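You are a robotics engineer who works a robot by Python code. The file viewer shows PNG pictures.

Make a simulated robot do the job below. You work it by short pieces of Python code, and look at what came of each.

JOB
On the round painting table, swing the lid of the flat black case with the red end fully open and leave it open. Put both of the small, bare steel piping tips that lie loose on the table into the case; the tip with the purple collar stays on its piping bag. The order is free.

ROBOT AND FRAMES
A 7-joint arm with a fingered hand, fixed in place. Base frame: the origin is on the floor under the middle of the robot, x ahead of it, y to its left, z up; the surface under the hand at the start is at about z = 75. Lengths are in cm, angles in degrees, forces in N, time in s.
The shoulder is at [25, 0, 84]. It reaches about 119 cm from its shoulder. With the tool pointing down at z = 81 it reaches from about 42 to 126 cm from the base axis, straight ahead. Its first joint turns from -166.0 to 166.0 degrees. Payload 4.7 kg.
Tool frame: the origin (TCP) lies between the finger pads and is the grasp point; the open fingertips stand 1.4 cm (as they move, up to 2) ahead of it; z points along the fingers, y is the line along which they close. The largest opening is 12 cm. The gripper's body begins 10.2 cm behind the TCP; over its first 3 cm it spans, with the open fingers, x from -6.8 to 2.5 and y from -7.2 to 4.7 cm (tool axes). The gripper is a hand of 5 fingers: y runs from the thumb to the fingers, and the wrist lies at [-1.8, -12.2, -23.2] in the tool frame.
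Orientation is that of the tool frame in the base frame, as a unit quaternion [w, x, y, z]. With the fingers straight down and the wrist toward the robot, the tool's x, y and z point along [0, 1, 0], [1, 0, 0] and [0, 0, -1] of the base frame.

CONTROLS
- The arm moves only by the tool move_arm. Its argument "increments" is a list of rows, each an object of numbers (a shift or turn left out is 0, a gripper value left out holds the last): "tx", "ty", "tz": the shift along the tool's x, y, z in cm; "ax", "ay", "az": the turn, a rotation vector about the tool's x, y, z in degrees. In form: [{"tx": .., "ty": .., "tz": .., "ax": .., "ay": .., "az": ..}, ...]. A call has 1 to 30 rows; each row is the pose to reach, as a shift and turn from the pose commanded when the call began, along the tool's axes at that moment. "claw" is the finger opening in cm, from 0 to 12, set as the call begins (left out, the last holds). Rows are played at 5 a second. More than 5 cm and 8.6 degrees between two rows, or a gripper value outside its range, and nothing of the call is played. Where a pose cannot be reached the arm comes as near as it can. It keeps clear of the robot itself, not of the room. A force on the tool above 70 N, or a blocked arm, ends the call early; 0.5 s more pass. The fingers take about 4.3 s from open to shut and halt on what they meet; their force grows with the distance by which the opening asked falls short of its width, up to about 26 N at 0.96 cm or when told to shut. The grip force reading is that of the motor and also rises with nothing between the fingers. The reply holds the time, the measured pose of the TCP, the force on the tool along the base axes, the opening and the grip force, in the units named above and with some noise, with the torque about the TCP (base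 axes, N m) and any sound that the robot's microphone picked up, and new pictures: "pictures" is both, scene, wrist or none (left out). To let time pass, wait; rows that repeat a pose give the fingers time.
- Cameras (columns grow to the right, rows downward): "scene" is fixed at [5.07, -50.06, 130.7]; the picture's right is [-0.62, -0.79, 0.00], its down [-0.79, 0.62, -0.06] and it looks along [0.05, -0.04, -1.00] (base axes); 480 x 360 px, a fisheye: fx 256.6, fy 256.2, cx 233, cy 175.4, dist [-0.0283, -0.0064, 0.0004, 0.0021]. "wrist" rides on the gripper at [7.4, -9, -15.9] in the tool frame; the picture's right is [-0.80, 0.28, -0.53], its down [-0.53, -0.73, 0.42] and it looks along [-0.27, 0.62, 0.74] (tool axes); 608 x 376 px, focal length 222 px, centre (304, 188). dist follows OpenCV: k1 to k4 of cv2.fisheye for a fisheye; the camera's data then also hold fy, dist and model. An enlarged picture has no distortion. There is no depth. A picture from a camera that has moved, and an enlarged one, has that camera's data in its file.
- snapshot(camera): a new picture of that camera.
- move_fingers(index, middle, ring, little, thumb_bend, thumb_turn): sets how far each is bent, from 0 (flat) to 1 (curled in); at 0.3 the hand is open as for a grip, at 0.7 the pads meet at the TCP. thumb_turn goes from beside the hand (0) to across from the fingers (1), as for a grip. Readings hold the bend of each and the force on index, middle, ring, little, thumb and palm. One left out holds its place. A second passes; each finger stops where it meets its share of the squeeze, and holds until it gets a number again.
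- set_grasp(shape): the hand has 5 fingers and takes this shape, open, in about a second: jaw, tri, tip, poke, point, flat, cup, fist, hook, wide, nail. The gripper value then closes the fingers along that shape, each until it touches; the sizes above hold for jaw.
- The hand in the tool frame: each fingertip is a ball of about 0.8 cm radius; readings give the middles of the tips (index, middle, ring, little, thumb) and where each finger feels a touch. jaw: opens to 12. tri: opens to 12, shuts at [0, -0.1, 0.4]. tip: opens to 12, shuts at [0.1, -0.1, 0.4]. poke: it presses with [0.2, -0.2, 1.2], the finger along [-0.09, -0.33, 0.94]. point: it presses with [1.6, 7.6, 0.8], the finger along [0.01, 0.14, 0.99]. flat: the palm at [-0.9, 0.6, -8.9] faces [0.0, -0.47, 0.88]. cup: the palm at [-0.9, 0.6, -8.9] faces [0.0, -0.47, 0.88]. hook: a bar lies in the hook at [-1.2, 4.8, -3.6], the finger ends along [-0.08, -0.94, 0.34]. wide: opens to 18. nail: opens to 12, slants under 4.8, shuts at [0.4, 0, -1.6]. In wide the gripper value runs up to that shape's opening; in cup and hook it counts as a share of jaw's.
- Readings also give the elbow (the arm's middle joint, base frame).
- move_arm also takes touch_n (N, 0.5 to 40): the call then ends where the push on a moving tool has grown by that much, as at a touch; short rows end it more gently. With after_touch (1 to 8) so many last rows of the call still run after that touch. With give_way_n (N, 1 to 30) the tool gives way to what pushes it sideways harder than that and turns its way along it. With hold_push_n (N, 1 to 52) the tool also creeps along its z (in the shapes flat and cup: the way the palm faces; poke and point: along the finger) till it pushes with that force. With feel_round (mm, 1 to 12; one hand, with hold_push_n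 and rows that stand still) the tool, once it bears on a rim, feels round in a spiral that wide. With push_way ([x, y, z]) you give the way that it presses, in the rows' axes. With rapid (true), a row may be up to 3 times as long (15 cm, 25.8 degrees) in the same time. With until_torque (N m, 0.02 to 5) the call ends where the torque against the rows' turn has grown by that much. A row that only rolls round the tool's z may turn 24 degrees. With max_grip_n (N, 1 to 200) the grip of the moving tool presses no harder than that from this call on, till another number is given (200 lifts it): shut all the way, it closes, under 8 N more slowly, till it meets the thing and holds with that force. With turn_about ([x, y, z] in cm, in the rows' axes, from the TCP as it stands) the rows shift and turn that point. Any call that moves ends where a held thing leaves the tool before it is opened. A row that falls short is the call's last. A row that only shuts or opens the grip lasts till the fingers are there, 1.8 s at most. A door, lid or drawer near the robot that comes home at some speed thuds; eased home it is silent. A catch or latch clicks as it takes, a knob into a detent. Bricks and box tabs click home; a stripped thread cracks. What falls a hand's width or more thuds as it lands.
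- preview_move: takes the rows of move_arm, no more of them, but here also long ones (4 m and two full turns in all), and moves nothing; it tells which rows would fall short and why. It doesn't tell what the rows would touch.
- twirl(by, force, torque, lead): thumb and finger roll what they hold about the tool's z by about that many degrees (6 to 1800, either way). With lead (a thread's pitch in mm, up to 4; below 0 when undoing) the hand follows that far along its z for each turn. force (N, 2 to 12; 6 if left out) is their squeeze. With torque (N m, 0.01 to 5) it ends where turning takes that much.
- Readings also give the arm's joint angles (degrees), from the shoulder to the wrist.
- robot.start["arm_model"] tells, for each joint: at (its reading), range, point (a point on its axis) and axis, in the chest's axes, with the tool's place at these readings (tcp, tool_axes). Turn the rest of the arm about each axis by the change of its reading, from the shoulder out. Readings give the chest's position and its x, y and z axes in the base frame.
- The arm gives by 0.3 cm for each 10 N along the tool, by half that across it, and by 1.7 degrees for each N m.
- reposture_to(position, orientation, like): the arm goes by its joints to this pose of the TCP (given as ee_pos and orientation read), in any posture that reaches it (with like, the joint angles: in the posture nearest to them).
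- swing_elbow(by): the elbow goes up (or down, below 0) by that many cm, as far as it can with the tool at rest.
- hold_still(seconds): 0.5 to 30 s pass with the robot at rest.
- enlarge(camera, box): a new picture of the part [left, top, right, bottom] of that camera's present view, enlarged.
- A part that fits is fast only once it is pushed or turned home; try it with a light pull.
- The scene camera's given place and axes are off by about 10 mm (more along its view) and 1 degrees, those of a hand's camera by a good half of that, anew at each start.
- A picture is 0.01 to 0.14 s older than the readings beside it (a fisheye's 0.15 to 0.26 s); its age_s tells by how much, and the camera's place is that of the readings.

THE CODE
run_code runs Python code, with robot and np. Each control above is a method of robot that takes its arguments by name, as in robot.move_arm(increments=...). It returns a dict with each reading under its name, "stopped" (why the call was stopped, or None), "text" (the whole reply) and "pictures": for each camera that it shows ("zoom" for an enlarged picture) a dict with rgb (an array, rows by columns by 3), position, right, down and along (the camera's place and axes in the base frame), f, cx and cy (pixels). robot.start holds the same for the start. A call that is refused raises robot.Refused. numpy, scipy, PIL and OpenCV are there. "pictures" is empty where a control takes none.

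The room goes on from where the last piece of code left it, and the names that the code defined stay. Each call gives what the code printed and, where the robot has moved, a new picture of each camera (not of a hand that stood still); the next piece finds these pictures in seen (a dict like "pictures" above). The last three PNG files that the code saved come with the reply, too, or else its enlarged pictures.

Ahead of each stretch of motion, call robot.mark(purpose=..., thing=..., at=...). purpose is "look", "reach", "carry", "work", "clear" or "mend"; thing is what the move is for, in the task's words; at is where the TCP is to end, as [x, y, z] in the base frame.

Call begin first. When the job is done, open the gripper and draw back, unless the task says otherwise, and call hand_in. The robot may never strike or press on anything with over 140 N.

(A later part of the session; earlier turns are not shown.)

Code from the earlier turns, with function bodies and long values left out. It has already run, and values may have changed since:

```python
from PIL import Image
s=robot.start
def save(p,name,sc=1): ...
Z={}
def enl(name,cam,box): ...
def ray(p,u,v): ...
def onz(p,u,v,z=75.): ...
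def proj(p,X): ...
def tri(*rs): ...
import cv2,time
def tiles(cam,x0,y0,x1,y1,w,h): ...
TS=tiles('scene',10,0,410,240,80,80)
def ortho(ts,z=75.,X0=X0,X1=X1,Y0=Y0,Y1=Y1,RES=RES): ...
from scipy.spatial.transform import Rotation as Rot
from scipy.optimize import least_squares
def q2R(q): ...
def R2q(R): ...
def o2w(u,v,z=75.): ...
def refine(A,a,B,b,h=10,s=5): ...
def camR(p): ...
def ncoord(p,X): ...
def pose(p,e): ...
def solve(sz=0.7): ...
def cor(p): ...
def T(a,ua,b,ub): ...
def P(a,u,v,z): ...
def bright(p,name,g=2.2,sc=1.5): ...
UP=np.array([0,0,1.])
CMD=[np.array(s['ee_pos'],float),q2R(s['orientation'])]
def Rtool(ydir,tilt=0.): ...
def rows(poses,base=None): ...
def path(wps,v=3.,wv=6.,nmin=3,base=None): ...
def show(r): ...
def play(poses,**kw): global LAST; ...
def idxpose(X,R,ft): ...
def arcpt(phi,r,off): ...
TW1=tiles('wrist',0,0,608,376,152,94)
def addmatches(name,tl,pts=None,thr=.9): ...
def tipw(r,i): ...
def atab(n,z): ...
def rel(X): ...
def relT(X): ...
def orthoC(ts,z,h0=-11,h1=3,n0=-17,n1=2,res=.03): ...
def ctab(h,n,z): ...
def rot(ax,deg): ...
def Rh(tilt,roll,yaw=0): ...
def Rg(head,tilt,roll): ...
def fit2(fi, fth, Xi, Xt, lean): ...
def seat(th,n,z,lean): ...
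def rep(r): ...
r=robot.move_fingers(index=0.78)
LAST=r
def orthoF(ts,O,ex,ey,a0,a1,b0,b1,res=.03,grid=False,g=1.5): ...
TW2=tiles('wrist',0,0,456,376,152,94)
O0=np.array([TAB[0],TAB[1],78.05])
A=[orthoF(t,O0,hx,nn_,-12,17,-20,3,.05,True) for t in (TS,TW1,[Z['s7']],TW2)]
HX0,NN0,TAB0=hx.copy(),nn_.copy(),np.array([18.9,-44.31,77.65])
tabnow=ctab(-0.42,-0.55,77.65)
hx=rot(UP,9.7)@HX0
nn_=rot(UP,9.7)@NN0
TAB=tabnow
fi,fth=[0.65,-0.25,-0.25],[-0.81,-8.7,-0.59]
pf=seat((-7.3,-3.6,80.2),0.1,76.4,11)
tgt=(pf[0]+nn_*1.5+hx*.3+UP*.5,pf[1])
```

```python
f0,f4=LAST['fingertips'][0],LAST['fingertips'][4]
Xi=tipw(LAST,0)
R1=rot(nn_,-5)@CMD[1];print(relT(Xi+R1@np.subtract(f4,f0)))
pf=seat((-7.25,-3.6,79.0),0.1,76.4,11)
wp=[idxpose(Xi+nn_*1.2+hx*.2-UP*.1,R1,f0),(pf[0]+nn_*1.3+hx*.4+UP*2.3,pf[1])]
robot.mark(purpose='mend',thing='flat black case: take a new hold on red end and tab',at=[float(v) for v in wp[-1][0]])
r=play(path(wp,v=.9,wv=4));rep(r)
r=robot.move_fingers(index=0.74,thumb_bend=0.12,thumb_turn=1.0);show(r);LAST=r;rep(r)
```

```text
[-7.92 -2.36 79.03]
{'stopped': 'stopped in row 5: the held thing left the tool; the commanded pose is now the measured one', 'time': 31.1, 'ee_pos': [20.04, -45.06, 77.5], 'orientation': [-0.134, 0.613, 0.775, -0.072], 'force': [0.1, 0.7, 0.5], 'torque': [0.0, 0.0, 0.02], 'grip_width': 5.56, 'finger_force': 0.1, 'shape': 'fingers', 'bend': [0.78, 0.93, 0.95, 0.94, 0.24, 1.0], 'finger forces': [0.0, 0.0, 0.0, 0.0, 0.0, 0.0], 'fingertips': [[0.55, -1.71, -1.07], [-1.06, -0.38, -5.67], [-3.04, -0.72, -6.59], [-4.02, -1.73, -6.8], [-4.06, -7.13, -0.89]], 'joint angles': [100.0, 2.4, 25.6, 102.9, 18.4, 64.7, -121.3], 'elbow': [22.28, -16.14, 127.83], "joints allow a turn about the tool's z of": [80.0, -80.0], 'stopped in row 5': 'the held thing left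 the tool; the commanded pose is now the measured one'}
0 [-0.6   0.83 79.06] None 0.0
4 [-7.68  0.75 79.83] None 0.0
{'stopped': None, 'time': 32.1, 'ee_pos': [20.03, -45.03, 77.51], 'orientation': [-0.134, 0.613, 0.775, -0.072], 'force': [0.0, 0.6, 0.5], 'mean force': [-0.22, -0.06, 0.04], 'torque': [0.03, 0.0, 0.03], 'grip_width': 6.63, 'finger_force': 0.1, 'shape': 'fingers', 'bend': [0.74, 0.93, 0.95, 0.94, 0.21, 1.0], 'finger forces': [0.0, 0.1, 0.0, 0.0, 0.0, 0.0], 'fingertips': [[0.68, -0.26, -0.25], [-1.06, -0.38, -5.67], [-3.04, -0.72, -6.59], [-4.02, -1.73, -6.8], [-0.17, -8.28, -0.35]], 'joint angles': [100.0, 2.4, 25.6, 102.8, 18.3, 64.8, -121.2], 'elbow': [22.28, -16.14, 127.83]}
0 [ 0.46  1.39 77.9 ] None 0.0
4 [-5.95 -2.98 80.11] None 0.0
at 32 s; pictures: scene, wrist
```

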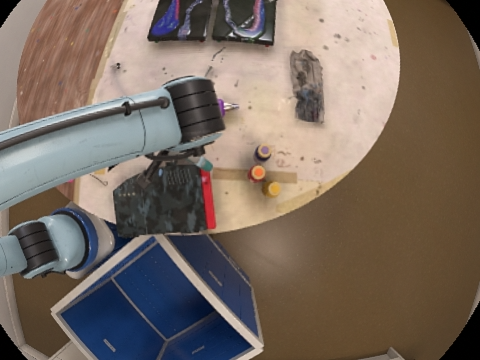

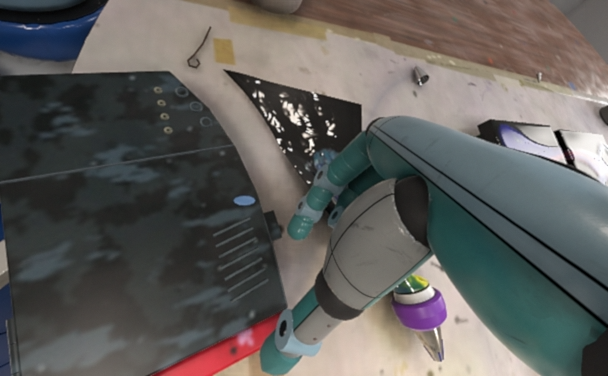

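```python
REF=orthoF(TS,np.array([TAB0[0],TAB0[1],78.05]),HX0,NN0,-12,17,-19,3,.05,False,2.5)
def hp(im):
    g=cv2.cvtColor(im,cv2.COLOR_RGB2GRAY).astype(np.float32);g=np.log(g+10);return cv2.GaussianBlur(g,(0,0),1.2)-cv2.GaussianBlur(g,(0,0),9)
def casepose(ts,update=True,s=40):
    global hx,nn_,TAB
    im=orthoF(ts,np.array([TAB[0],TAB[1],78.05]),hx,nn_,-12,17,-19,3,.05,False,2.5);A,B=hp(REF),hp(im);pa=[];pb=[]
    B=cv2.copyMakeBorder(B,80,80,80,80,cv2.BORDER_CONSTANT,0)
    for h in np.arange(-4.5,13.6,1.5):
        for n in np.arange(-14,-2,1.5):
            a=np.array([(17-h)/.05,(3-n)/.05]).round();b,m=refine(A,a,B,a+80,h=20,s=s);b=b-80
            if m>.7: pa.append([17-a[0]*.05,3-a[1]*.05]);pb.append([17-b[0]*.05,3-b[1]*.05])
    pa,pb=np.float32(pa),np.float32(pb)
    M,inl=cv2.estimateAffinePartial2D(pa,pb,ransacReprojThreshold=.15);k=inl.ravel()>0
    th=np.arctan2(M[1,0],M[0,0]);Rr=np.array([[np.cos(th),-np.sin(th)],[np.sin(th),np.cos(th)]]);t=pb[k].mean(0)-Rr@pa[k].mean(0)
    T2=ctab(t[0],t[1],77.65);h2=hx*Rr[0,0]+nn_*Rr[1,0];n2=hx*Rr[0,1]+nn_*Rr[1,1]
    c=T2+3.3*h2-8*n2-(TAB0+3.3*HX0-8*NN0)
    print('n',k.sum(),len(k),'scale %.3f'%np.hypot(M[0,0],M[1,0]),'d',t,'%.1f'%np.degrees(th),'| total turn %.1f'%np.degrees(np.arctan2(np.cross(HX0,h2)[2],HX0@h2)),'centre shift',np.array([c@HX0,c@NN0]))
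    if update: TAB,hx,nn_=T2,h2,n2
def stiles(): return [robot.enlarge(camera='scene',box=b)['pictures']['zoom'] for b in ([100,150,175,245],[155,150,230,245])]
def wtiles(): return [robot.enlarge(camera='wrist',box=b)['pictures']['zoom'] for b in ([0,50,304,238],[20,188,324,376])]
st=stiles();casepose(st);casepose(st);wt=wtiles();casepose(wt,False)
Image.fromarray(np.hstack([orthoF(t,np.array([TAB[0],TAB[1],78.05]),hx,nn_,-12,17,-19,5,.05,True) for t in (st,wt)])).save('a.png')
rep(LAST)
```

```text
n 96 97 scale 1.000 d [ 1.11 -0.25] -3.3 | total turn 13.0 centre shift [-1.05 -1.59]
n 97 98 scale 1.000 d [-0.01 -0.  ] 0.0 | total turn 13.0 centre shift [-1.05 -1.6 ]
n 81 86 scale 1.014 d [0.07 0.19] 0.0 | total turn 13.0 centre shift [-0.94 -1.43]
0 [-0.74  1.61 77.9 ] None 0.0
4 [-6.88 -3.13 80.11] None 0.0
at 32 s; pictures: a.png
```

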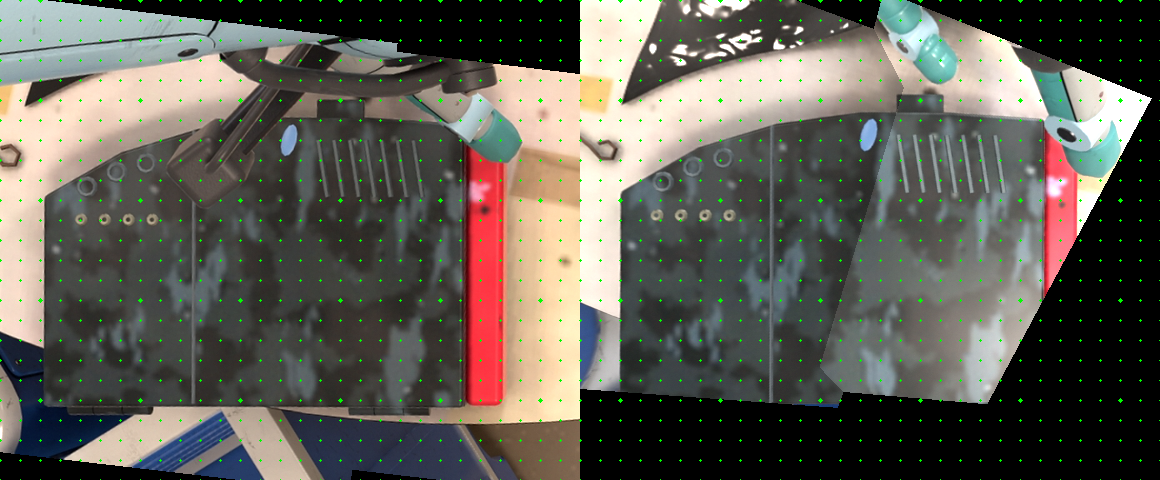

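```python
TAB=TAB+nn_*.1
r=robot.move_fingers(thumb_bend=0.06);LAST=r;show(r)
CMD[:]=[np.array(LAST['ee_pos']),q2R(LAST['orientation'])]
fi,fth=r['fingertips'][0],r['fingertips'][4];L=np.linalg.norm(np.subtract(fi,fth));print(L)
LEAN=9;TH=(-7.2,-3.3)
pf=seat((*TH,78.95),0.0,76.45,LEAN)
for nm,q in dict(i=fi,t=fth,pip=(1,3.2,-3.3),lpip=(-5.6,2.5,-5),mpip=(-1.2,3.0,-3.5),rpip=(-3.3,3.0,-4)).items(): print(nm,relT(pf[0]+pf[1]@np.array(q)),pf[0]+pf[1]@np.array(q),CMD[0]+CMD[1]@np.array(q))
print(rows([pf]))
```

```text
{'stopped': None, 'time': 33.0, 'ee_pos': [20.03, -45.04, 77.51], 'orientation': [-0.134, 0.613, 0.775, -0.072], 'force': [0.0, 0.2, -0.1], 'mean force': [0.01, -0.1, -0.05], 'torque': [0.0, -0.02, -0.01], 'grip_width': 7.32, 'finger_force': 0.0, 'shape': 'fingers', 'bend': [0.74, 0.93, 0.95, 0.94, 0.03, 0.97], 'finger forces': [0.1, 0.0, 0.0, 0.1, 0.1, 0.0], 'fingertips': [[0.68, -0.26, -0.25], [-1.06, -0.38, -5.67], [-3.04, -0.72, -6.59], [-4.02, -1.73, -6.8], [0.28, -9.1, -0.68]], 'joint angles': [100.0, 2.4, 25.6, 102.8, 18.3, 64.8, -121.2], 'elbow': [22.28, -16.14, 127.83]}
8.859486441098039
i [ 0.63  0.   76.45] [ 19.15 -42.49  76.45] [ 19.72 -44.46  77.9 ]
t [-7.2  -3.3  78.95] [ 12.23 -47.41  78.95] [ 11.7  -46.97  80.7 ]
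pip [ 4.27  1.9  78.58] [ 22.68 -40.4   78.58] [ 23.78 -43.48  79.89]
lpip [ 0.85  7.78 79.47] [ 25.88 -46.39  79.47] [ 25.03 -50.14  80.92]
mpip [ 3.1   3.79 78.52] [ 23.67 -42.38  78.52] [ 24.11 -45.68  79.88]
rpip [ 2.2   5.74 78.71] [ 24.86 -44.17  78.71] [ 24.71 -47.74  80.1 ]
[{'tx': 1.951, 'ty': 0.537, 'tz': 1.618, 'ax': 0.371, 'ay': -3.568, 'az': -17.509}]
at 33 s; pictures: scene, wrist
```

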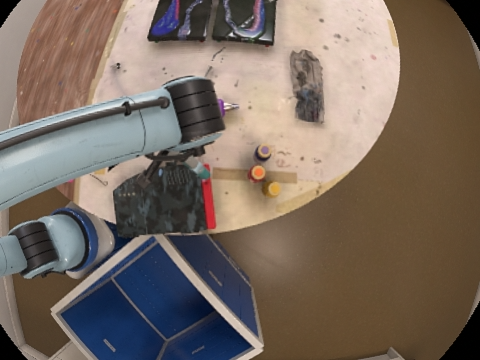

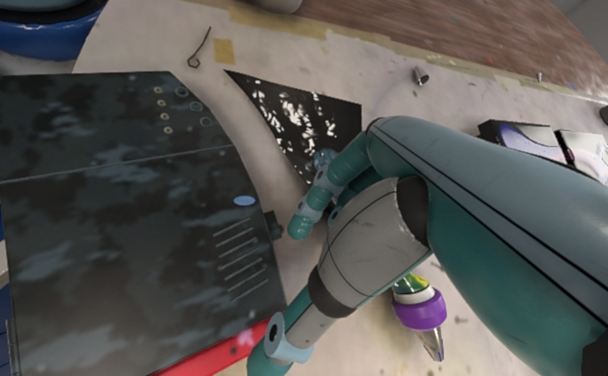

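```python
LEAN=7
pf=seat((*TH,78.9),0.02,76.5,LEAN)
wp=[(pf[0]+hx*.1+nn_*1.3+UP*.8,pf[1]),(pf[0]+hx*.15+nn_*.85+UP*.12,pf[1]),pf]
robot.mark(purpose='reach',thing='tab and red end of the flat black case',at=[float(v) for v in pf[0]])
ps=path(wp,v=.5,wv=4)
ps+=[seat((*TH,z),0.0,76.5,LEAN) for z in np.arange(78.8,78.1,-.07)]
r=play(ps,touch_n=1.8);rep(r)
enl('w7','wrist',[170,170,370,376]);bright(Z['w7'],'b.png',1.5,2)
wt=wtiles();casepose(wt,False)
```

```text
{'stopped': "stopped in row 20: the force on the tool changed by as much as was asked; the commanded pose now lies on the row's line, as far along as the tool got", 'time': 37.5, 'ee_pos': [19.86, -42.92, 76.21], 'orientation': [-0.092, 0.477, 0.872, -0.05], 'force': [-1.2, -3.5, 4.8], 'torque': [-0.18, 0.38, 0.18], 'grip_width': 7.07, 'finger_force': 2.8, 'shape': 'fingers', 'bend': [0.74, 0.93, 0.95, 0.94, 0.1, 0.96], 'finger forces': [0.3, 0.0, 0.0, 0.1, 5.3, 0.0], 'fingertips': [[0.61, -0.32, -0.32], [-1.06, -0.38, -5.67], [-3.04, -0.72, -6.59], [-4.02, -1.73, -6.8], [0.74, -8.86, -0.59]], 'touch': [[1.23, 0.2, -1.4], None, None, None, [0.57, -8.7, 0.13]], 'joint angles': [100.5, 3.5, 26.5, 103.0, 16.2, 70.8, -139.6], 'elbow': [21.67, -16.75, 127.09], "joints allow a turn about the tool's z of": [280.0, -60.0], 'stopped in row 20': "the force on the tool changed by as much as was asked; the commanded pose now lies on the row's line, as far along as the tool got"}
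0 [ 0.65  0.21 76.65] [ 1.51  0.06 77.68] 0.3
4 [-6.88 -3.42 78.42] [-6.89 -3.33 77.67] 5.3
w7 1.83 times; it has an f, cx and cy of its own (376, 608, 3)
n 91 91 scale 1.007 d [-0.07  0.25] -0.0 | total turn 13.0 centre shift [-1.04 -1.23]
at 38 s; pictures: scene, wrist, b.png
```

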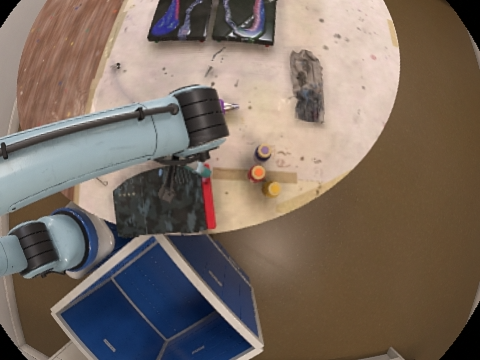

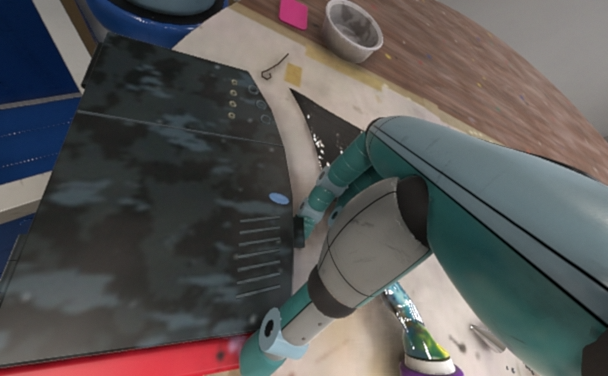

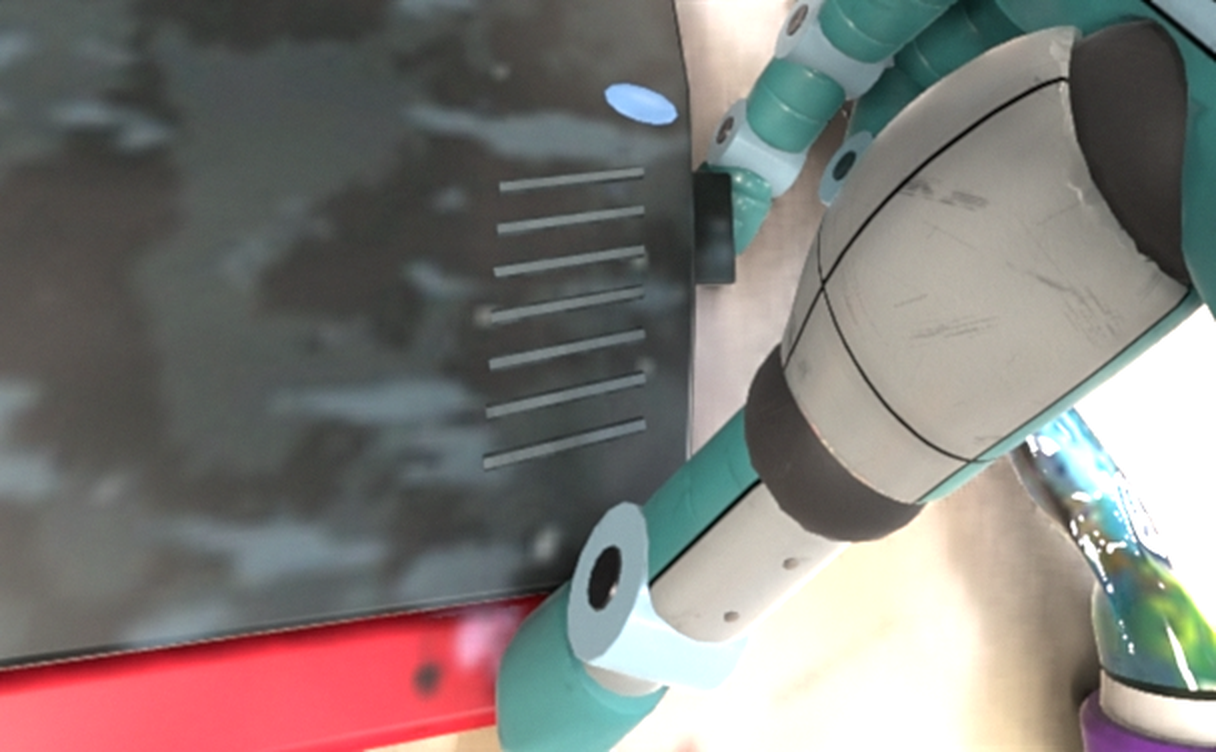

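```python
piv=ctab(-6.89,-3.4,77.67);Xi=tipw(LAST,0);dh=Xi-piv;dh[2]=0;dh/=np.linalg.norm(dh);ax=np.cross(dh,UP)
p0,R0=CMD
def rock(a,lean,sh):
    Q=rot(ax,a);D=Q@(Xi-piv);D/=np.linalg.norm(D);Q=rot(D,lean)@Q
    return (piv+Q@(p0-piv)+sh,Q@R0)
N=24;ps=[rock(17*u,8*u,-hx*.25*min(1,3*u)) for u in np.arange(1,N+1)/N]
print(relT(ps[-1][0]+ps[-1][1]@np.array(LAST['fingertips'][0])))
robot.mark(purpose='work',thing='lid of the flat black case',at=[float(v) for v in ps[-1][0]])
r=play(ps,hold_push_n=3,push_way=[float(v) for v in R0.T@(-UP)]);rep(r);print(r['text'][-400:])
enl('w7','wrist',[170,170,370,376]);bright(Z['w7'],'b.png',1.5,2)
enl('s7','scene',[100,140,235,245]);bright(Z['s7'],'c.png',1.5,2)
```

```text
[ 0.34  0.18 79.14]
{'stopped': 'stopped in row 2: the held thing left the tool; the commanded pose is now the measured one', 'time': 38.4, 'ee_pos': [19.97, -42.9, 76.13], 'orientation': [-0.091, 0.478, 0.872, -0.048], 'force': [-0.7, 0.3, -1.1], 'torque': [-0.02, 0.02, -0.01], 'grip_width': 7.62, 'finger_force': 0.7, 'shape': 'fingers', 'bend': [0.74, 0.93, 0.95, 0.94, 0.0, 0.92], 'finger forces': [0.1, 0.0, 0.1, 0.0, 0.0, 0.1], 'fingertips': [[0.67, -0.29, -0.18], [-1.06, -0.38, -5.67], [-3.04, -0.72, -6.59], [-4.02, -1.73, -6.8], [1.55, -9.31, -0.93]], 'joint angles': [100.5, 3.6, 26.6, 103.0, 16.4, 71.0, -139.6], 'elbow': [21.88, -17.03, 127.29], "joints allow a turn about the tool's z of": [280.0, -60.0], 'stopped in row 2': 'the held thing left the tool; the commanded pose is now the measured one'}
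0 [ 0.77  0.22 76.43] None 0.1
4 [-6.81 -4.21 78.81] None 0.0
 [-4.02, -1.73, -6.8], [1.55, -9.31, -0.93]]
joint angles: [100.5, 3.6, 26.6, 103.0, 16.4, 71.0, -139.6]
elbow: [21.88, -17.03, 127.29]
joints allow a turn about the tool's z of: [280.0, -60.0]
chest position: [25.14, -0.02, 83.95]
chest axes: [[1.0, 0.0, -0.0001], [0.0, 1.0, 0.0001], [0.0001, -0.0001, 1.0]]
stopped in row 2: the held thing left the tool; the commanded pose is now the measured one
w7 1.83 times; it has an f, cx and cy of its own (376, 608, 3)
s7 3.10 times; it has an f, cx and cy of its own (480, 480, 3)
at 38 s; pictures: scene, wrist, b.png, c.png
```

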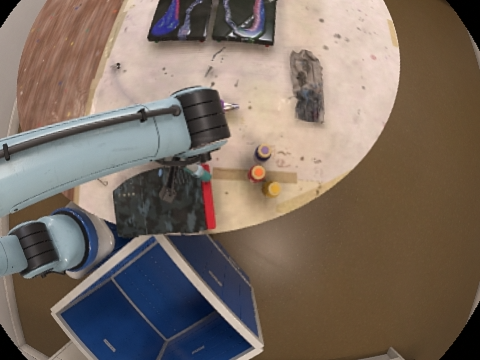

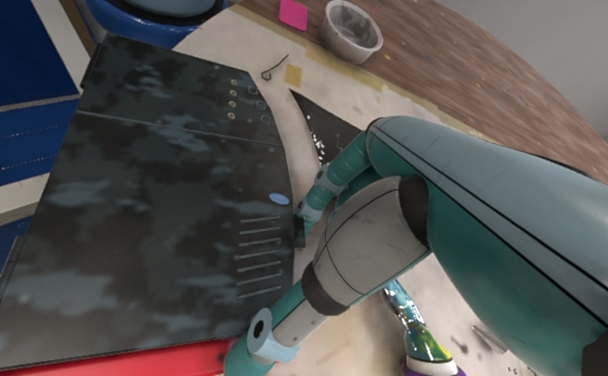

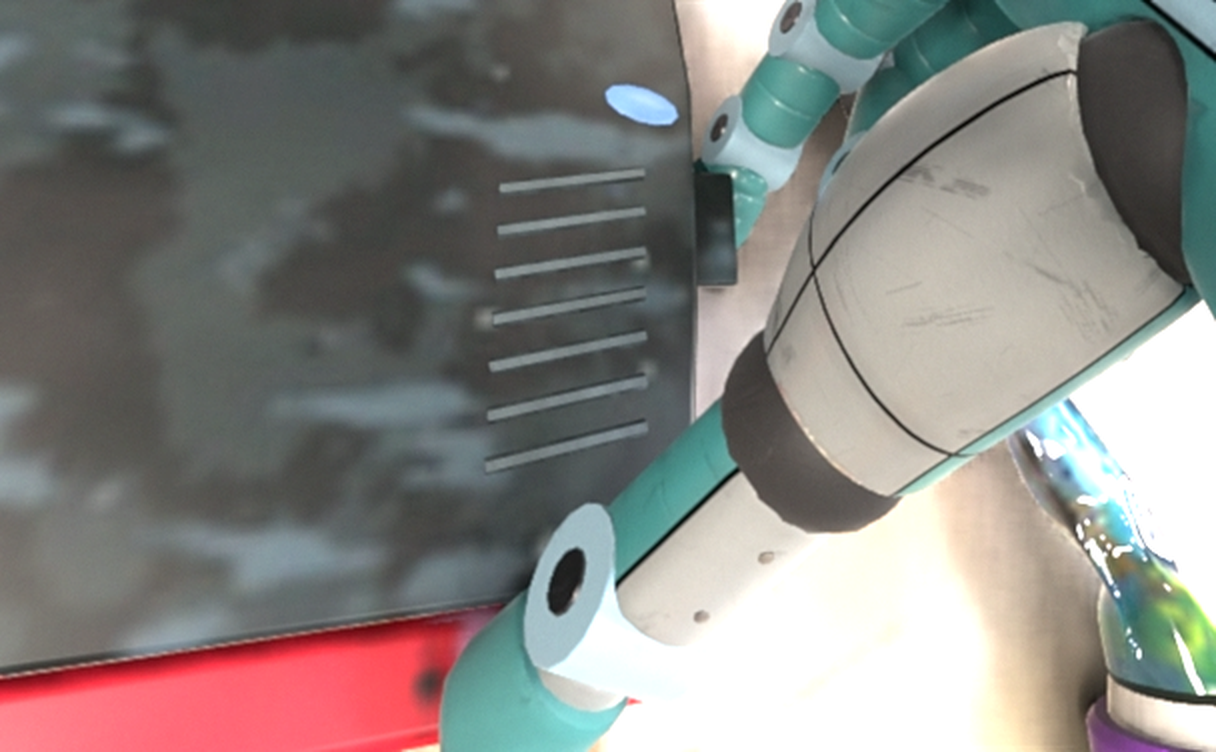

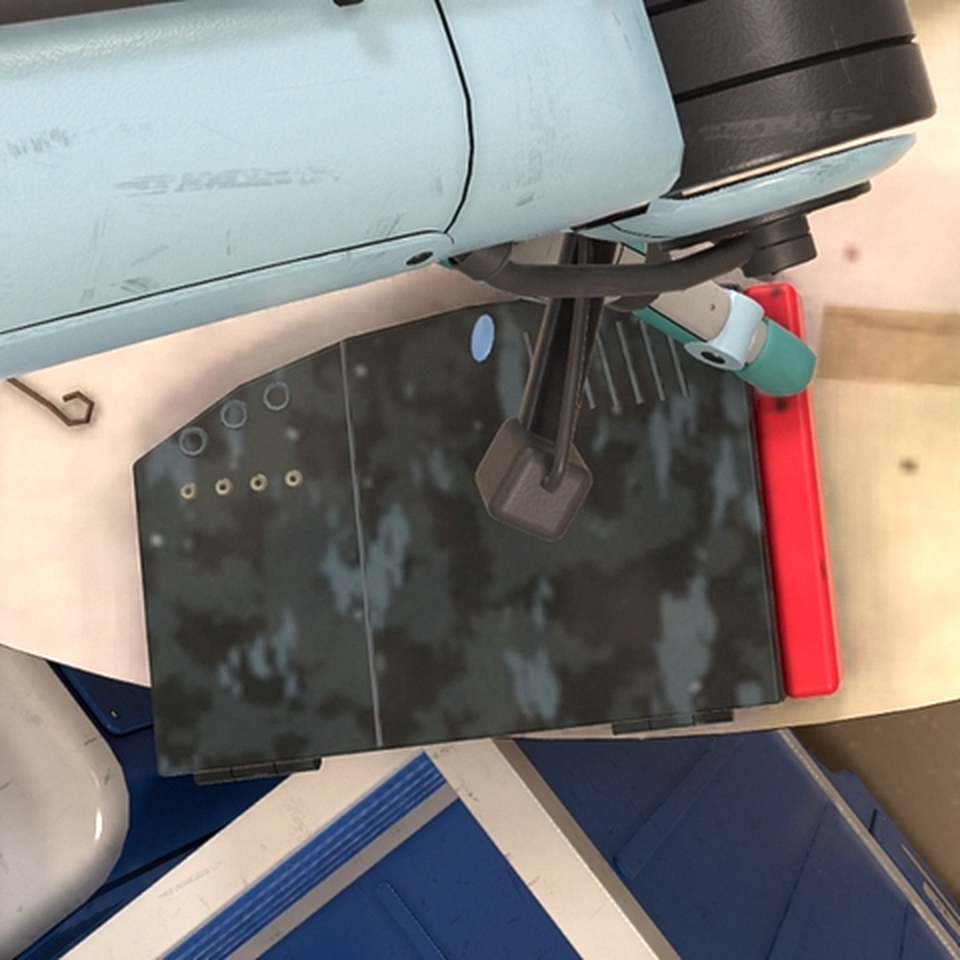

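```python
fi,fth=LAST['fingertips'][0],LAST['fingertips'][4];L=np.linalg.norm(np.subtract(fi,fth))
Xi,Xt=tipw(LAST,0),tipw(LAST,4)
ls=np.arange(-5,25,.25);l0=ls[np.argmin([Rot.from_matrix(fit2(fi,fth,Xi,Xt,l)[1].T@CMD[1]).magnitude() for l in ls])];print(l0)
ps=[];N=16
for k in range(1,N+1):
    u=k/N;a=min(1,k/3)
    ps.append(seat((-6.81-.35*a-.1*u,-4.21,78.81-.25*a),0.2-.1*a,76.43+2.3*u,l0+7*u))
print(relT(ps[-1][0]+ps[-1][1]@np.array(fi)))
robot.mark(purpose='work',thing='lid of the flat black case',at=[float(v) for v in ps[-1][0]])
r=play(ps,touch_n=8);rep(r)
enl('w7','wrist',[170,170,370,376]);bright(Z['w7'],'b.png',1.5,2)
enl('s7','scene',[100,140,235,245]);bright(Z['s7'],'c.png',1.5,2)
```

```text
5.75
[ 0.75  0.1  78.73]
{'stopped': None, 'time': 42.1, 'ee_pos': [19.85, -42.69, 78.55], 'orientation': [-0.065, 0.457, 0.881, 0.102], 'force': [1.2, -0.7, -0.1], 'torque': [0.0, 0.01, -0.01], 'grip_width': 7.28, 'finger_force': 0.1, 'shape': 'fingers', 'bend': [0.74, 0.93, 0.95, 0.94, 0.18, 0.83], 'finger forces': [0.1, 0.0, 0.1, 0.0, 0.1, 0.0], 'fingertips': [[0.62, -0.28, -0.24], [-1.06, -0.38, -5.67], [-3.04, -0.72, -6.59], [-4.02, -1.73, -6.8], [3.48, -8.62, -0.72]], 'joint angles': [103.6, 12.5, 23.8, 95.6, 19.7, 89.7, -142.3], 'elbow': [19.66, -22.68, 124.74], "joints allow a turn about the tool's z of": [120.0, -40.0]}
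0 [ 0.76  0.06 78.88] None 0.1
4 [-5.84 -5.8  78.93] None 0.1
w7 1.83 times; it has an f, cx and cy of its own (376, 608, 3)
s7 3.10 times; it has an f, cx and cy of its own (480, 480, 3)
at 42 s; pictures: scene, wrist, b.png, c.png
```

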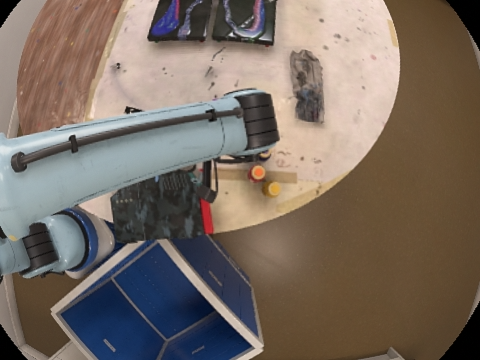

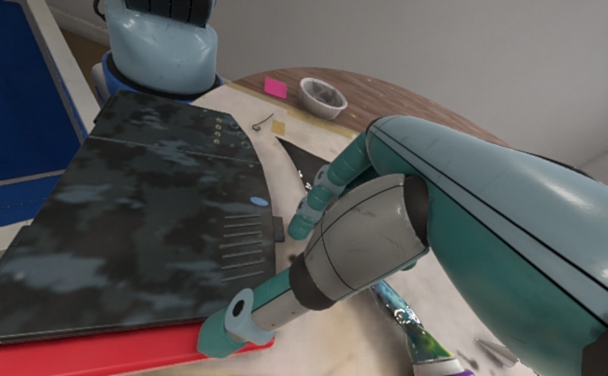

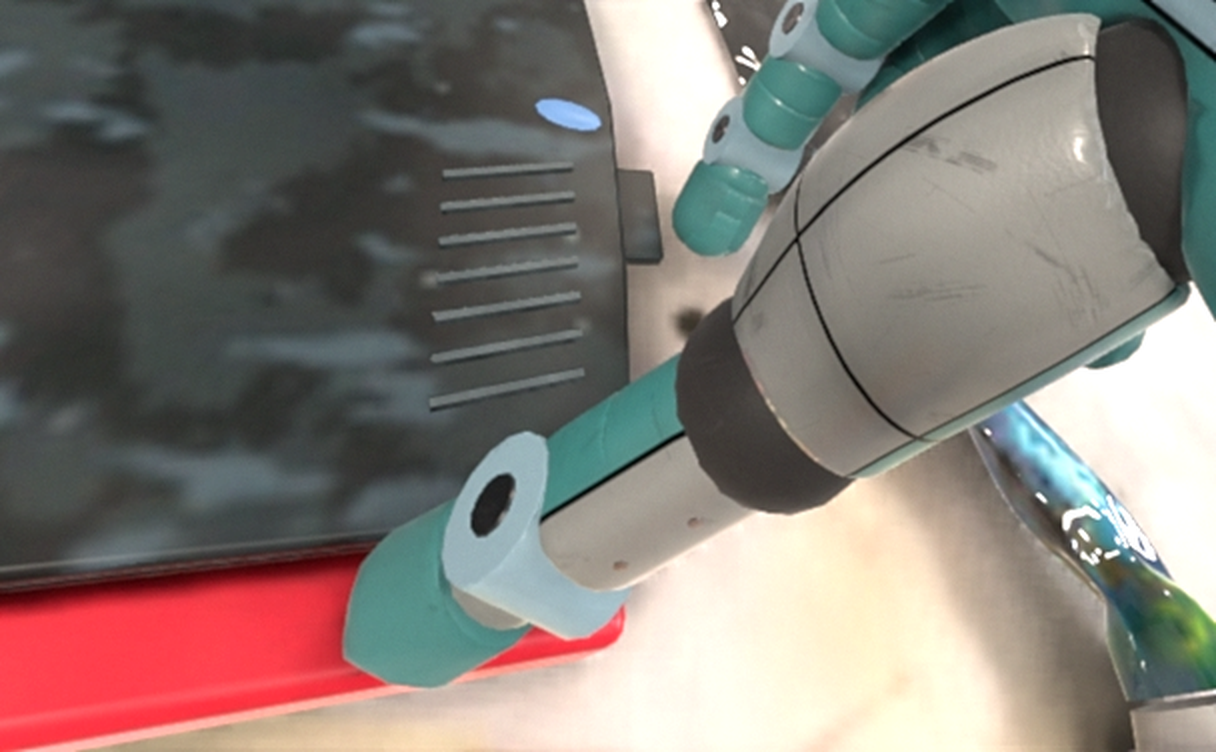

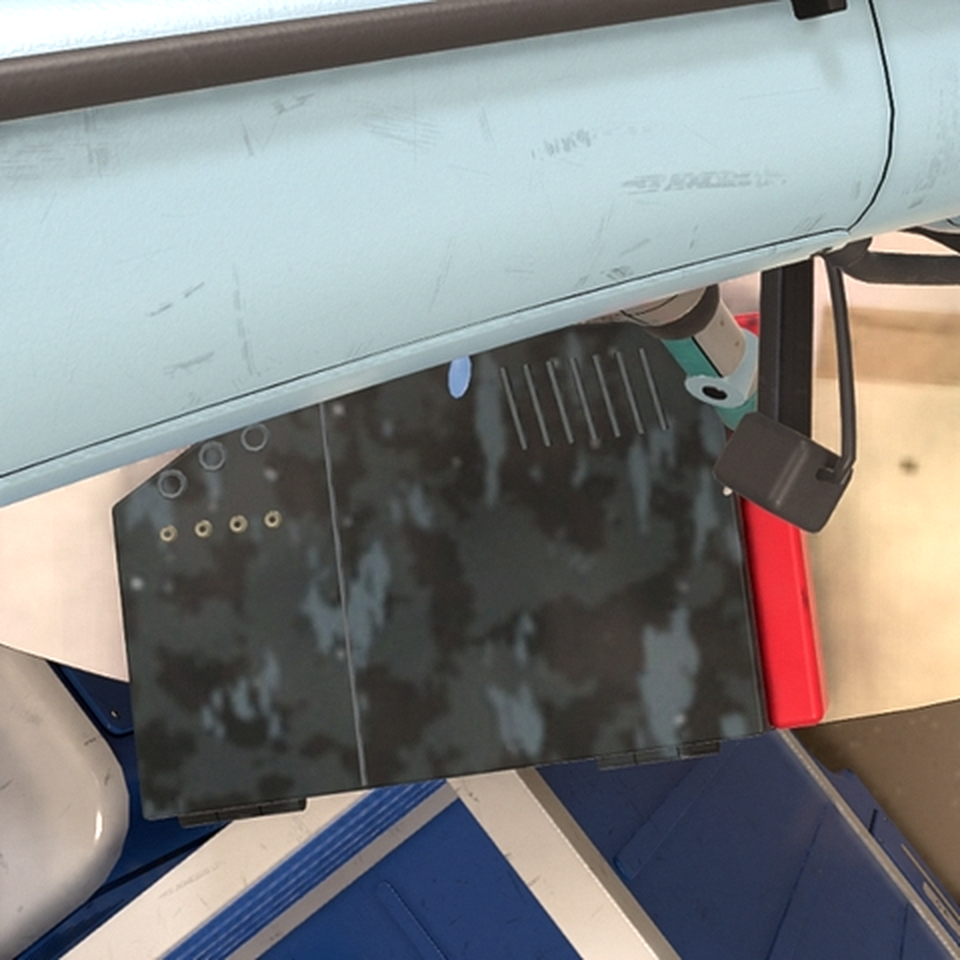

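```python
st=stiles();casepose(st);casepose(st);wt=wtiles();casepose(wt,False)
def rel0(X): d=X-TAB0;return np.array([d@HX0,d@NN0,X[2]])
ims=[]
for z in (83,85,87):
    ims.append(np.vstack([orthoF(t,np.array([TAB0[0],TAB0[1],z]),HX0,NN0,-27,-7,-8,12,.05,True,1.2) for t in (TS,TW1)]))
Image.fromarray(np.hstack(ims)).save('a.png')
enl('arm','scene',[100,40,330,240]);bright(Z['arm'],'b.png',1.3,1.5)
```

```text
n 97 98 scale 0.999 d [ 0.99 -1.21] -1.2 | total turn 14.3 centre shift [-0.52 -2.93]
n 99 99 scale 0.999 d [-0.  0.] -0.0 | total turn 14.3 centre shift [-0.52 -2.93]
n 93 97 scale 1.007 d [0.11 0.3 ] -0.0 | total turn 14.3 centre shift [-0.35 -2.67]
arm 1.69 times; it has an f, cx and cy of its own (480, 480, 3)
at 42 s; pictures: a.png, b.png
```

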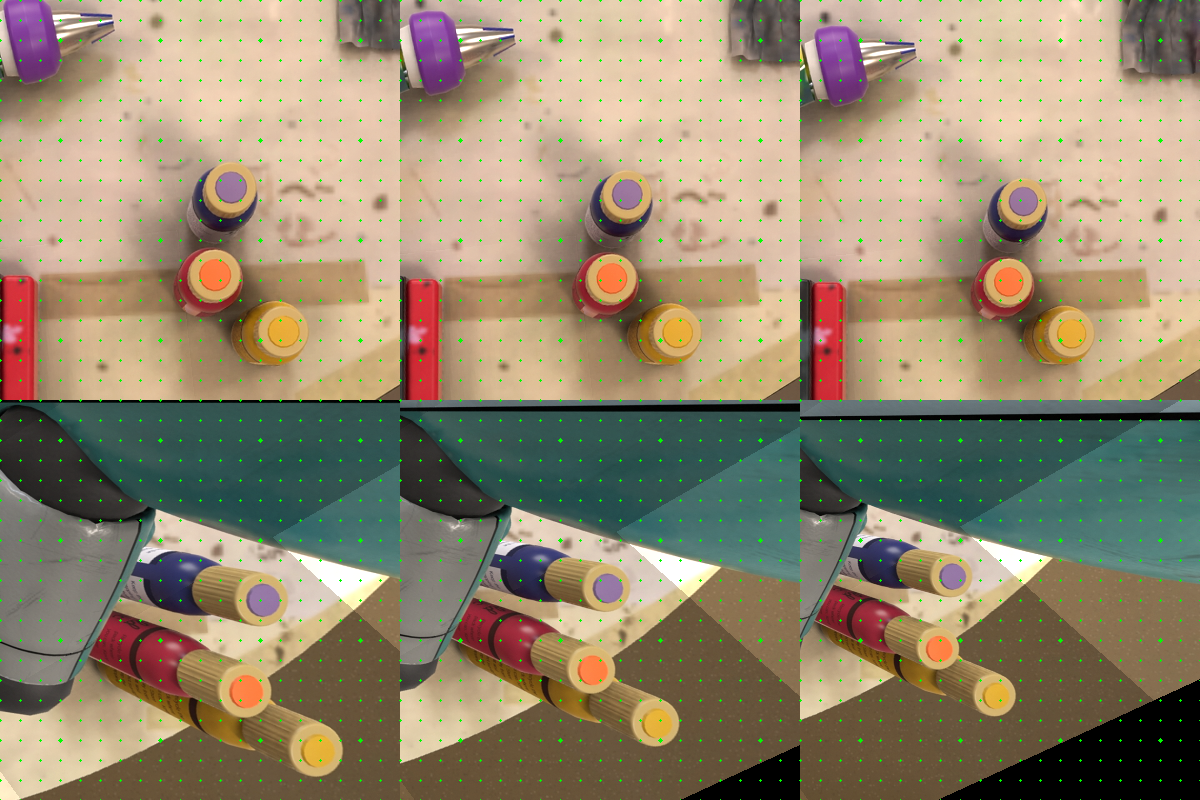

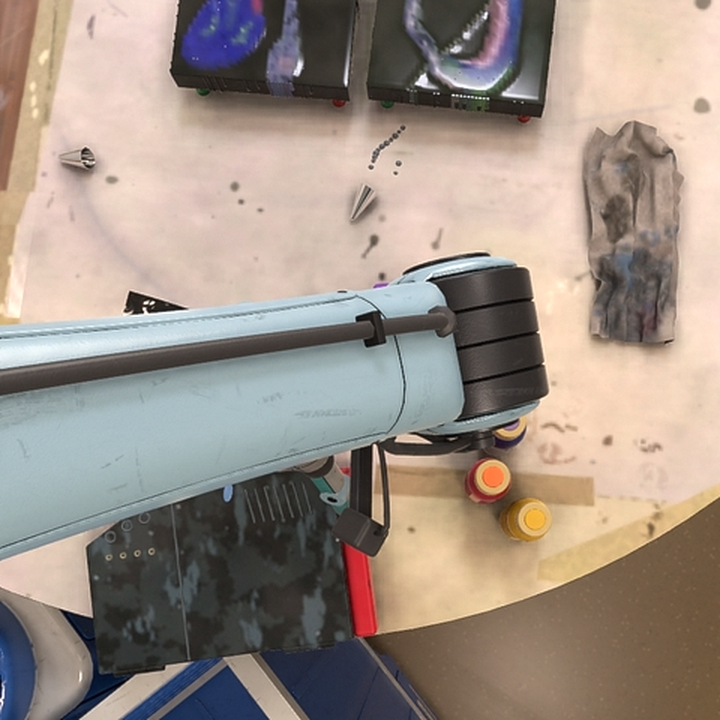

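```python
TAB=TAB+nn_*.15+hx*.05
CMD[:]=[np.array(LAST['ee_pos']),q2R(LAST['orientation'])]
def frame(u):
    # case frame on the way back to its place
    ang=14.3*(1-u)+1.0*u;h=rot(UP,ang)@HX0;n=rot(UP,ang)@NN0
    c=(TAB+3.3*hx-8*nn_)*(1-u)+(TAB0+3.3*HX0-8*NN0-.6*HX0-.25*NN0)*u
    return c-3.3*h+8*n,h,n
def pushpose(u,back=0,z=76.75):
    t,h,n=frame(u);p=t+4.0*h+(-15.4-.9-back)*n;p[2]=z;return (p,Rtool(h,0))
for u in (0,.5,1):
    t,h,n=frame(u);print(u,rel0(t+14.8*h-4.8*n),rel0(t+14.8*h-15.4*n),pushpose(u)[0])
print('hook',rel0(P('hinge',54,97,75.1)))
up=(CMD[0]+UP*5-nn_*4,Rtool(hx,-3))
fi,fth=[0,4.0,.47],[0,-4.0,.33];L=8.0
def seatM(I,n,z,lean,fi=fi,fth=fth):
    L=np.linalg.norm(np.subtract(fi,fth));h=I[0]+np.sqrt(L**2-(n-I[1])**2-(z-I[2])**2)
    return fit2(fth,fi,ctab(h,n,z),ctab(*I),lean)
sv=(TAB,hx,nn_);TAB,hx,nn_=frame(1)
m0=seatM((-7.2,-2.8,78.55),.15,76.3,50);m1=seatM((-7.2,-2.8,78.55),-.5,81,58)
for m in (m0,m1):
  for nm,q in dict(i=fi,t=fth,cam=(7.4,-9,-15.9),mdip=(-1.1,.3,-3.9),ltip=(-4.3,-1,-6.7),ipip=(1,5,-3.8),imcp=(1.5,3.7,-8.6),wrist=(-1.8,-12.2,-23.2)).items(): print(nm,relT(m[0]+m[1]@np.array(q)),m[0]+m[1]@np.array(q))
TAB,hx,nn_=sv
print(robot.preview_move(increments=rows([up,pushpose(0,1,81),pushpose(0,1),pushpose(1),pushpose(1,1,84),(m0[0]+UP*12,Rtool(NN0,35)),(m0[0]+UP*5,m0[1]),m0,m1]))['text'])
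```

```text
0 [ 14.8  -10.54  77.65] [ 12.18 -20.81  77.65] [  6.44 -29.87  76.75]
0.5 [14.6  -7.88 77.65] [ 13.19 -18.39  77.65] [  7.89 -30.07  76.75]
1 [14.25 -5.25 77.65] [ 14.07 -15.85  77.65] [  9.43 -30.34  76.75]
hook [17.42 -7.5  75.1 ]
i [-7.2  -2.8  78.55] [ 11.44 -47.77  78.55]
t [-0.11  0.15 76.3 ] [ 18.47 -44.68  76.3 ]
cam [-0.79 18.41 79.33] [ 31.2  -57.8   79.33]
mdip [-3.91  1.37 80.95] [ 16.73 -48.28  80.95]
ltip [-1.64  2.39 84.64] [ 19.03 -47.34  84.64]
ipip [-9.01  0.7  80.72] [ 12.71 -51.5   80.72]
imcp [-8.62  5.17 82.91] [ 16.22 -54.3   82.91]
wrist [ 5.34 20.57 89.63] [ 36.99 -54.86  89.63]
i [-7.2  -2.8  78.55] [ 11.44 -47.77  78.55]
t [ 0.06 -0.5  81.  ] [ 18.12 -44.11  81.  ]
cam [-1.13 17.6  84.79] [ 30.37 -57.48  84.79]
mdip [-5.64  0.91 82.77] [ 15.2  -49.2   82.77]
ltip [-5.83  1.54 87.16] [ 15.52 -49.78  87.16]
ipip [-9.71  0.77 79.62] [ 12.28 -52.05  79.62]
imcp [-10.38   5.09  82.05] [ 14.94 -55.52  82.05]
wrist [-1.89 18.68 96.89] [ 30.63 -58.78  96.89]
would fall short: row 2, 3, 7, 8, 9 (row 2: joint 3, 7 at its end (1 is at the shoulder); short by 6.1 cm and 2.0 degrees; another posture of the arm reaches the last pose)
fingertips at the last pose, as now bent (base frame): [[15.5, -46.5, 79.6], [16.3, -50.4, 83.8], [16.0, -50.3, 85.9], [16.3, -49.7, 87.1], [23.9, -43.9, 80.1]]
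at 42 s; pictures: scene, wrist
```

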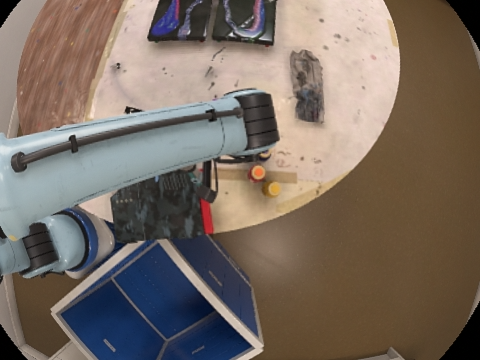

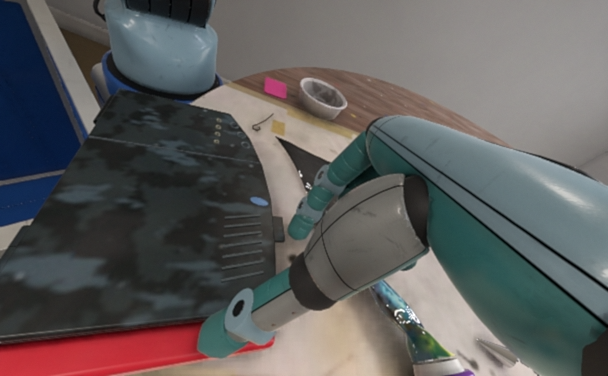

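```python
AM=s['arm_model'];CH=np.array(s['chest position']);RG=np.array(AM['range'])
def fk(q,full=False):
    R=np.eye(3);t=np.zeros(3);pts=[]
    for j in range(7):
        a=np.array(AM['axis'][j]);p=np.array(AM['point'][j]);pts.append(CH+R@p+t)
        Q=rot(a/np.linalg.norm(a),q[j]-AM['at'][j]);t=t+R@(p-Q@p);R=R@Q
    out=(CH+R@np.array(AM['tcp'])+t,R@np.array(AM['tool_axes']).T)
    return (out,pts) if full else out
print(fk(LAST['joint angles'])[0],LAST['ee_pos'])
def ik(pose,q0,w=.01):
    def res(q):
        p,R=fk(q);return np.r_[p-pose[0],np.degrees(Rot.from_matrix(pose[1].T@R).as_rotvec())*.5,(q-q0)*w]
    f=least_squares(res,np.clip(q0,RG[:,0]+.1,RG[:,1]-.1),bounds=(RG[:,0],RG[:,1]));return f.x,np.linalg.norm(f.fun[:6])
def track(wps,q=None,base=None):
    q=np.array(LAST['joint angles'] if q is None else q,float);b=base or CMD
    for w_ in wps:
        for pp in path([w_],v=8,wv=15,nmin=2,base=b): q,e=ik(pp,q)
        b=w_;print(q.round(0),round(e,2))
    return q
q=track([up,pushpose(0,1,81),pushpose(0,1),pushpose(1),pushpose(1,1,84),(m0[0]+UP*12,Rtool(NN0,35)),(m0[0]+UP*5,m0[1]),m0,m1])
rng=np.random.default_rng(0)
for k in range(8):
    q,e=ik(m0,np.r_[rng.uniform(60,110),5,20,100,rng.uniform(-160,160),rng.uniform(-110,110),rng.uniform(-170,170)],.002);print(q.round(0),round(e,2))
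```

```text
[ 19.94 -42.7   78.46] [19.85, -42.69, 78.55]
[ 105.    5.   22.   98.   10.   93. -167.] 0.0
[ 118.  -43.   95.   56.    1.  109. -172.] 3.27
[ 118.  -41.   95.   60.    0.  103. -172.] 3.29
[ 120.  -43.   95.   62.    9.  102. -167.] 0.0
[ 121.  -44.   90.   60.    8.  110. -167.] 0.0
[100. -35.  84.  48.   2.  82. -56.] 0.0
[ 78. -22.  95.  43. -60. 105.  74.] 0.0
[ 78. -18.  95.  45. -59. 103.  79.] 0.0
[ 85. -15.  86.  44. -44.  98.  44.] 0.0
[ 78.  12.  37.  93. 123. -92. -84.] 0.0
[117. -73.  95.  84. 164. -38. 172.] 35.72
[ 78.  18.  25. 101. 123. -91. -82.] 0.0
[  71.   39.    6.  147.  -88.   80. -172.] 29.42
[ 78.  21.  20. 104. 123. -90. -81.] 0.0
[ 78.  16.  28.  99. -57.  91.  98.] 0.0
[ 78.  19.  22. 103. -57.  90.  98.] 0.0
[ 78.  11.  37.  93. -57.  92.  96.] 0.0
at 42 s; pictures: none, as the robot has not moved
```

```python
def pushpose(u,back=0,z=76.75,lean=0,yaw=0):
    t,h,n=frame(u);p=t+4.0*h+(-15.4-.9-back)*n;p[2]=z;return (p,rot(UP,yaw)@rot(h,lean)@Rtool(h,0))
for ln in (-25,-15,0,10,20):
    for u in (0,1):
        q,e=ik(pushpose(u,0,lean=ln),np.array(LAST['joint angles']),.02);print(ln,u,q.round(0),round(e,2))
print(robot.preview_move(increments=rows([up,(m0[0]+UP*12,Rtool(NN0,35)),(m0[0]+UP*5,m0[1]),m0,m1]))['text'])
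```

```text
-25 0 [ 121.  -40.   95.   57.   16.  106. -172.] 11.4
-25 1 [ 125.  -46.   95.   64.   22.  102. -172.] 6.75
-15 0 [ 119.  -41.   95.   59.   10.  104. -172.] 8.01
-15 1 [ 124.  -45.   95.   63.   17.  101. -172.] 3.2
0 0 [ 117.    0.   26.  110.   -0.   80. -172.] 2.89
0 1 [ 119.   -2.   28.  111.    9.   80. -170.] 0.04
10 0 [ 115.    0.   27.  110.   -4.   81. -169.] 0.04
10 1 [ 115.    0.   27.  110.    4.   81. -160.] 0.03
20 0 [ 110.    2.   27.  109.   -9.   82. -158.] 0.03
20 1 [ 111.    3.   27.  108.   -1.   83. -150.] 0.02
would fall short: row 3, 4, 5 (row 3: joint 6 at its end (1 is at the shoulder); short by 4.0 cm and 142.0 degrees; another posture of the arm reaches the last pose)
fingertips at the last pose, as now bent (base frame): [[15.5, -46.5, 79.6], [16.3, -50.4, 83.8], [16.0, -50.3, 85.9], [16.3, -49.7, 87.1], [23.9, -43.9, 80.1]]
at 42 s; pictures: scene, wrist
```

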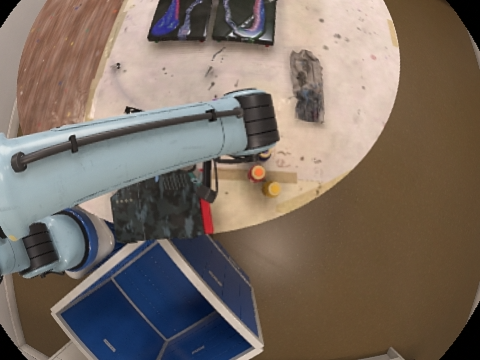

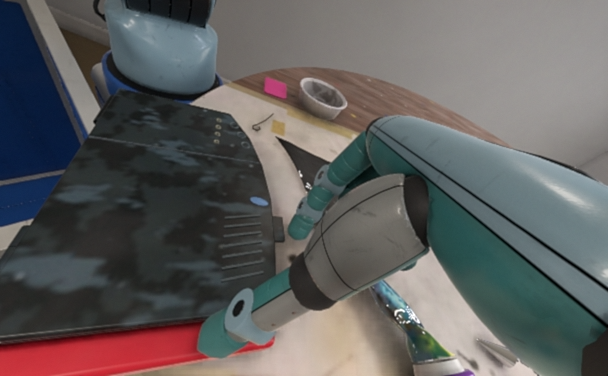

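```python
up=(CMD[0]+UP*4-nn_*1.5,rot(UP,-10)@rot(hx,12)@Rtool(hx,0))
wp=[pushpose(0,1.5,81.5,12,-5),pushpose(0,1.5,77.4,12,-5)]
print(robot.preview_move(increments=rows([up]+wp+[pushpose(1,.25,77.4,12)]))['text'])
robot.mark(purpose='mend',thing='flat black case: push it back to its place',at=[float(v) for v in wp[-1][0]])
r=play(path([up],v=1.5,wv=4))
r=robot.set_grasp(shape='tip');show(r)
r=play(path(wp,v=1.6,wv=4),claw=6.0)
rep(r)
st=stiles();wt=wtiles()
```

```text
every row is in reach
fingertips at the last pose, as now bent (base frame): [[8.6, -30.0, 77.7], [10.6, -32.0, 82.8], [11.8, -33.7, 83.2], [11.9, -35.1, 83.2], [1.0, -34.2, 78.8]]
{'stopped': None, 'time': 43.9, 'ee_pos': [18.53, -41.95, 82.64], 'orientation': [-0.098, 0.345, 0.933, 0.035], 'force': [0.1, -0.3, 0.4], 'torque': [0.0, -0.04, 0.01], 'grip_width': 7.29, 'finger_force': 0.1, 'shape': 'fingers', 'bend': [0.74, 0.93, 0.95, 0.94, 0.18, 0.82], 'finger forces': [0.1, 0.1, 0.1, 0.0, 0.0, 0.0], 'fingertips': [[0.62, -0.28, -0.24], [-1.06, -0.38, -5.67], [-3.04, -0.72, -6.59], [-4.02, -1.73, -6.8], [3.48, -8.62, -0.72]], 'joint angles': [99.6, 7.6, 22.1, 96.8, 9.5, 91.0, -148.2], 'elbow': [21.89, -18.83, 127.19], "joints allow a turn about the tool's z of": [130.0, -30.0]}
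{'stopped': None, 'time': 44.8, 'ee_pos': [18.54, -41.94, 82.66], 'orientation': [-0.098, 0.345, 0.933, 0.035], 'force': [0.1, -0.6, 0.4], 'torque': [0.02, 0.02, 0.0], 'grip_width': 10.69, 'finger_force': 0.1, 'shape': 'tip', 'bend': [0.33, 0.93, 0.95, 0.96, 0.34, 0.98], 'finger forces': [0.1, 0.0, 0.0, 0.0, 0.0, 0.1], 'fingertips': [[0.03, 6.3, 0.38], [-1.06, -0.38, -5.67], [-3.04, -0.72, -6.59], [-4.25, -1.11, -7.2], [-0.04, -6.28, 0.4]], 'joint angles': [99.6, 7.6, 22.1, 96.8, 9.5, 91.1, -148.1], 'elbow': [21.89, -18.83, 127.19]}
{'stopped': None, 'time': 49.2, 'ee_pos': [5.17, -29.1, 77.47], 'orientation': [-0.1, 0.303, 0.947, 0.033], 'force': [0.0, 0.3, -0.8], 'torque': [-0.02, 0.0, 0.03], 'grip_width': 5.95, 'finger_force': 0.1, 'shape': 'tip', 'bend': [0.5, 0.93, 0.95, 0.96, 0.5, 1.0], 'finger forces': [0.0, 0.0, 0.1, 0.0, 0.1, 0.1], 'fingertips': [[0.04, 3.77, 0.56], [-1.14, -0.39, -5.6], [-3.04, -0.72, -6.59], [-4.31, -1.04, -7.3], [-0.03, -4.0, 0.45]], 'joint angles': [116.6, 0.1, 27.4, 108.6, -4.3, 82.4, -164.9], 'elbow': [18.26, -13.44, 128.06], "joints allow a turn about the tool's z of": [150.0, -10.0]}
0 [  7.78 -17.61  76.94] None 0.0
4 [  0.03 -18.2   77.02] None 0.1
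at 49 s; pictures: scene, wrist, 164_zoom.png, 165_zoom.png, 166_zoom.png
```

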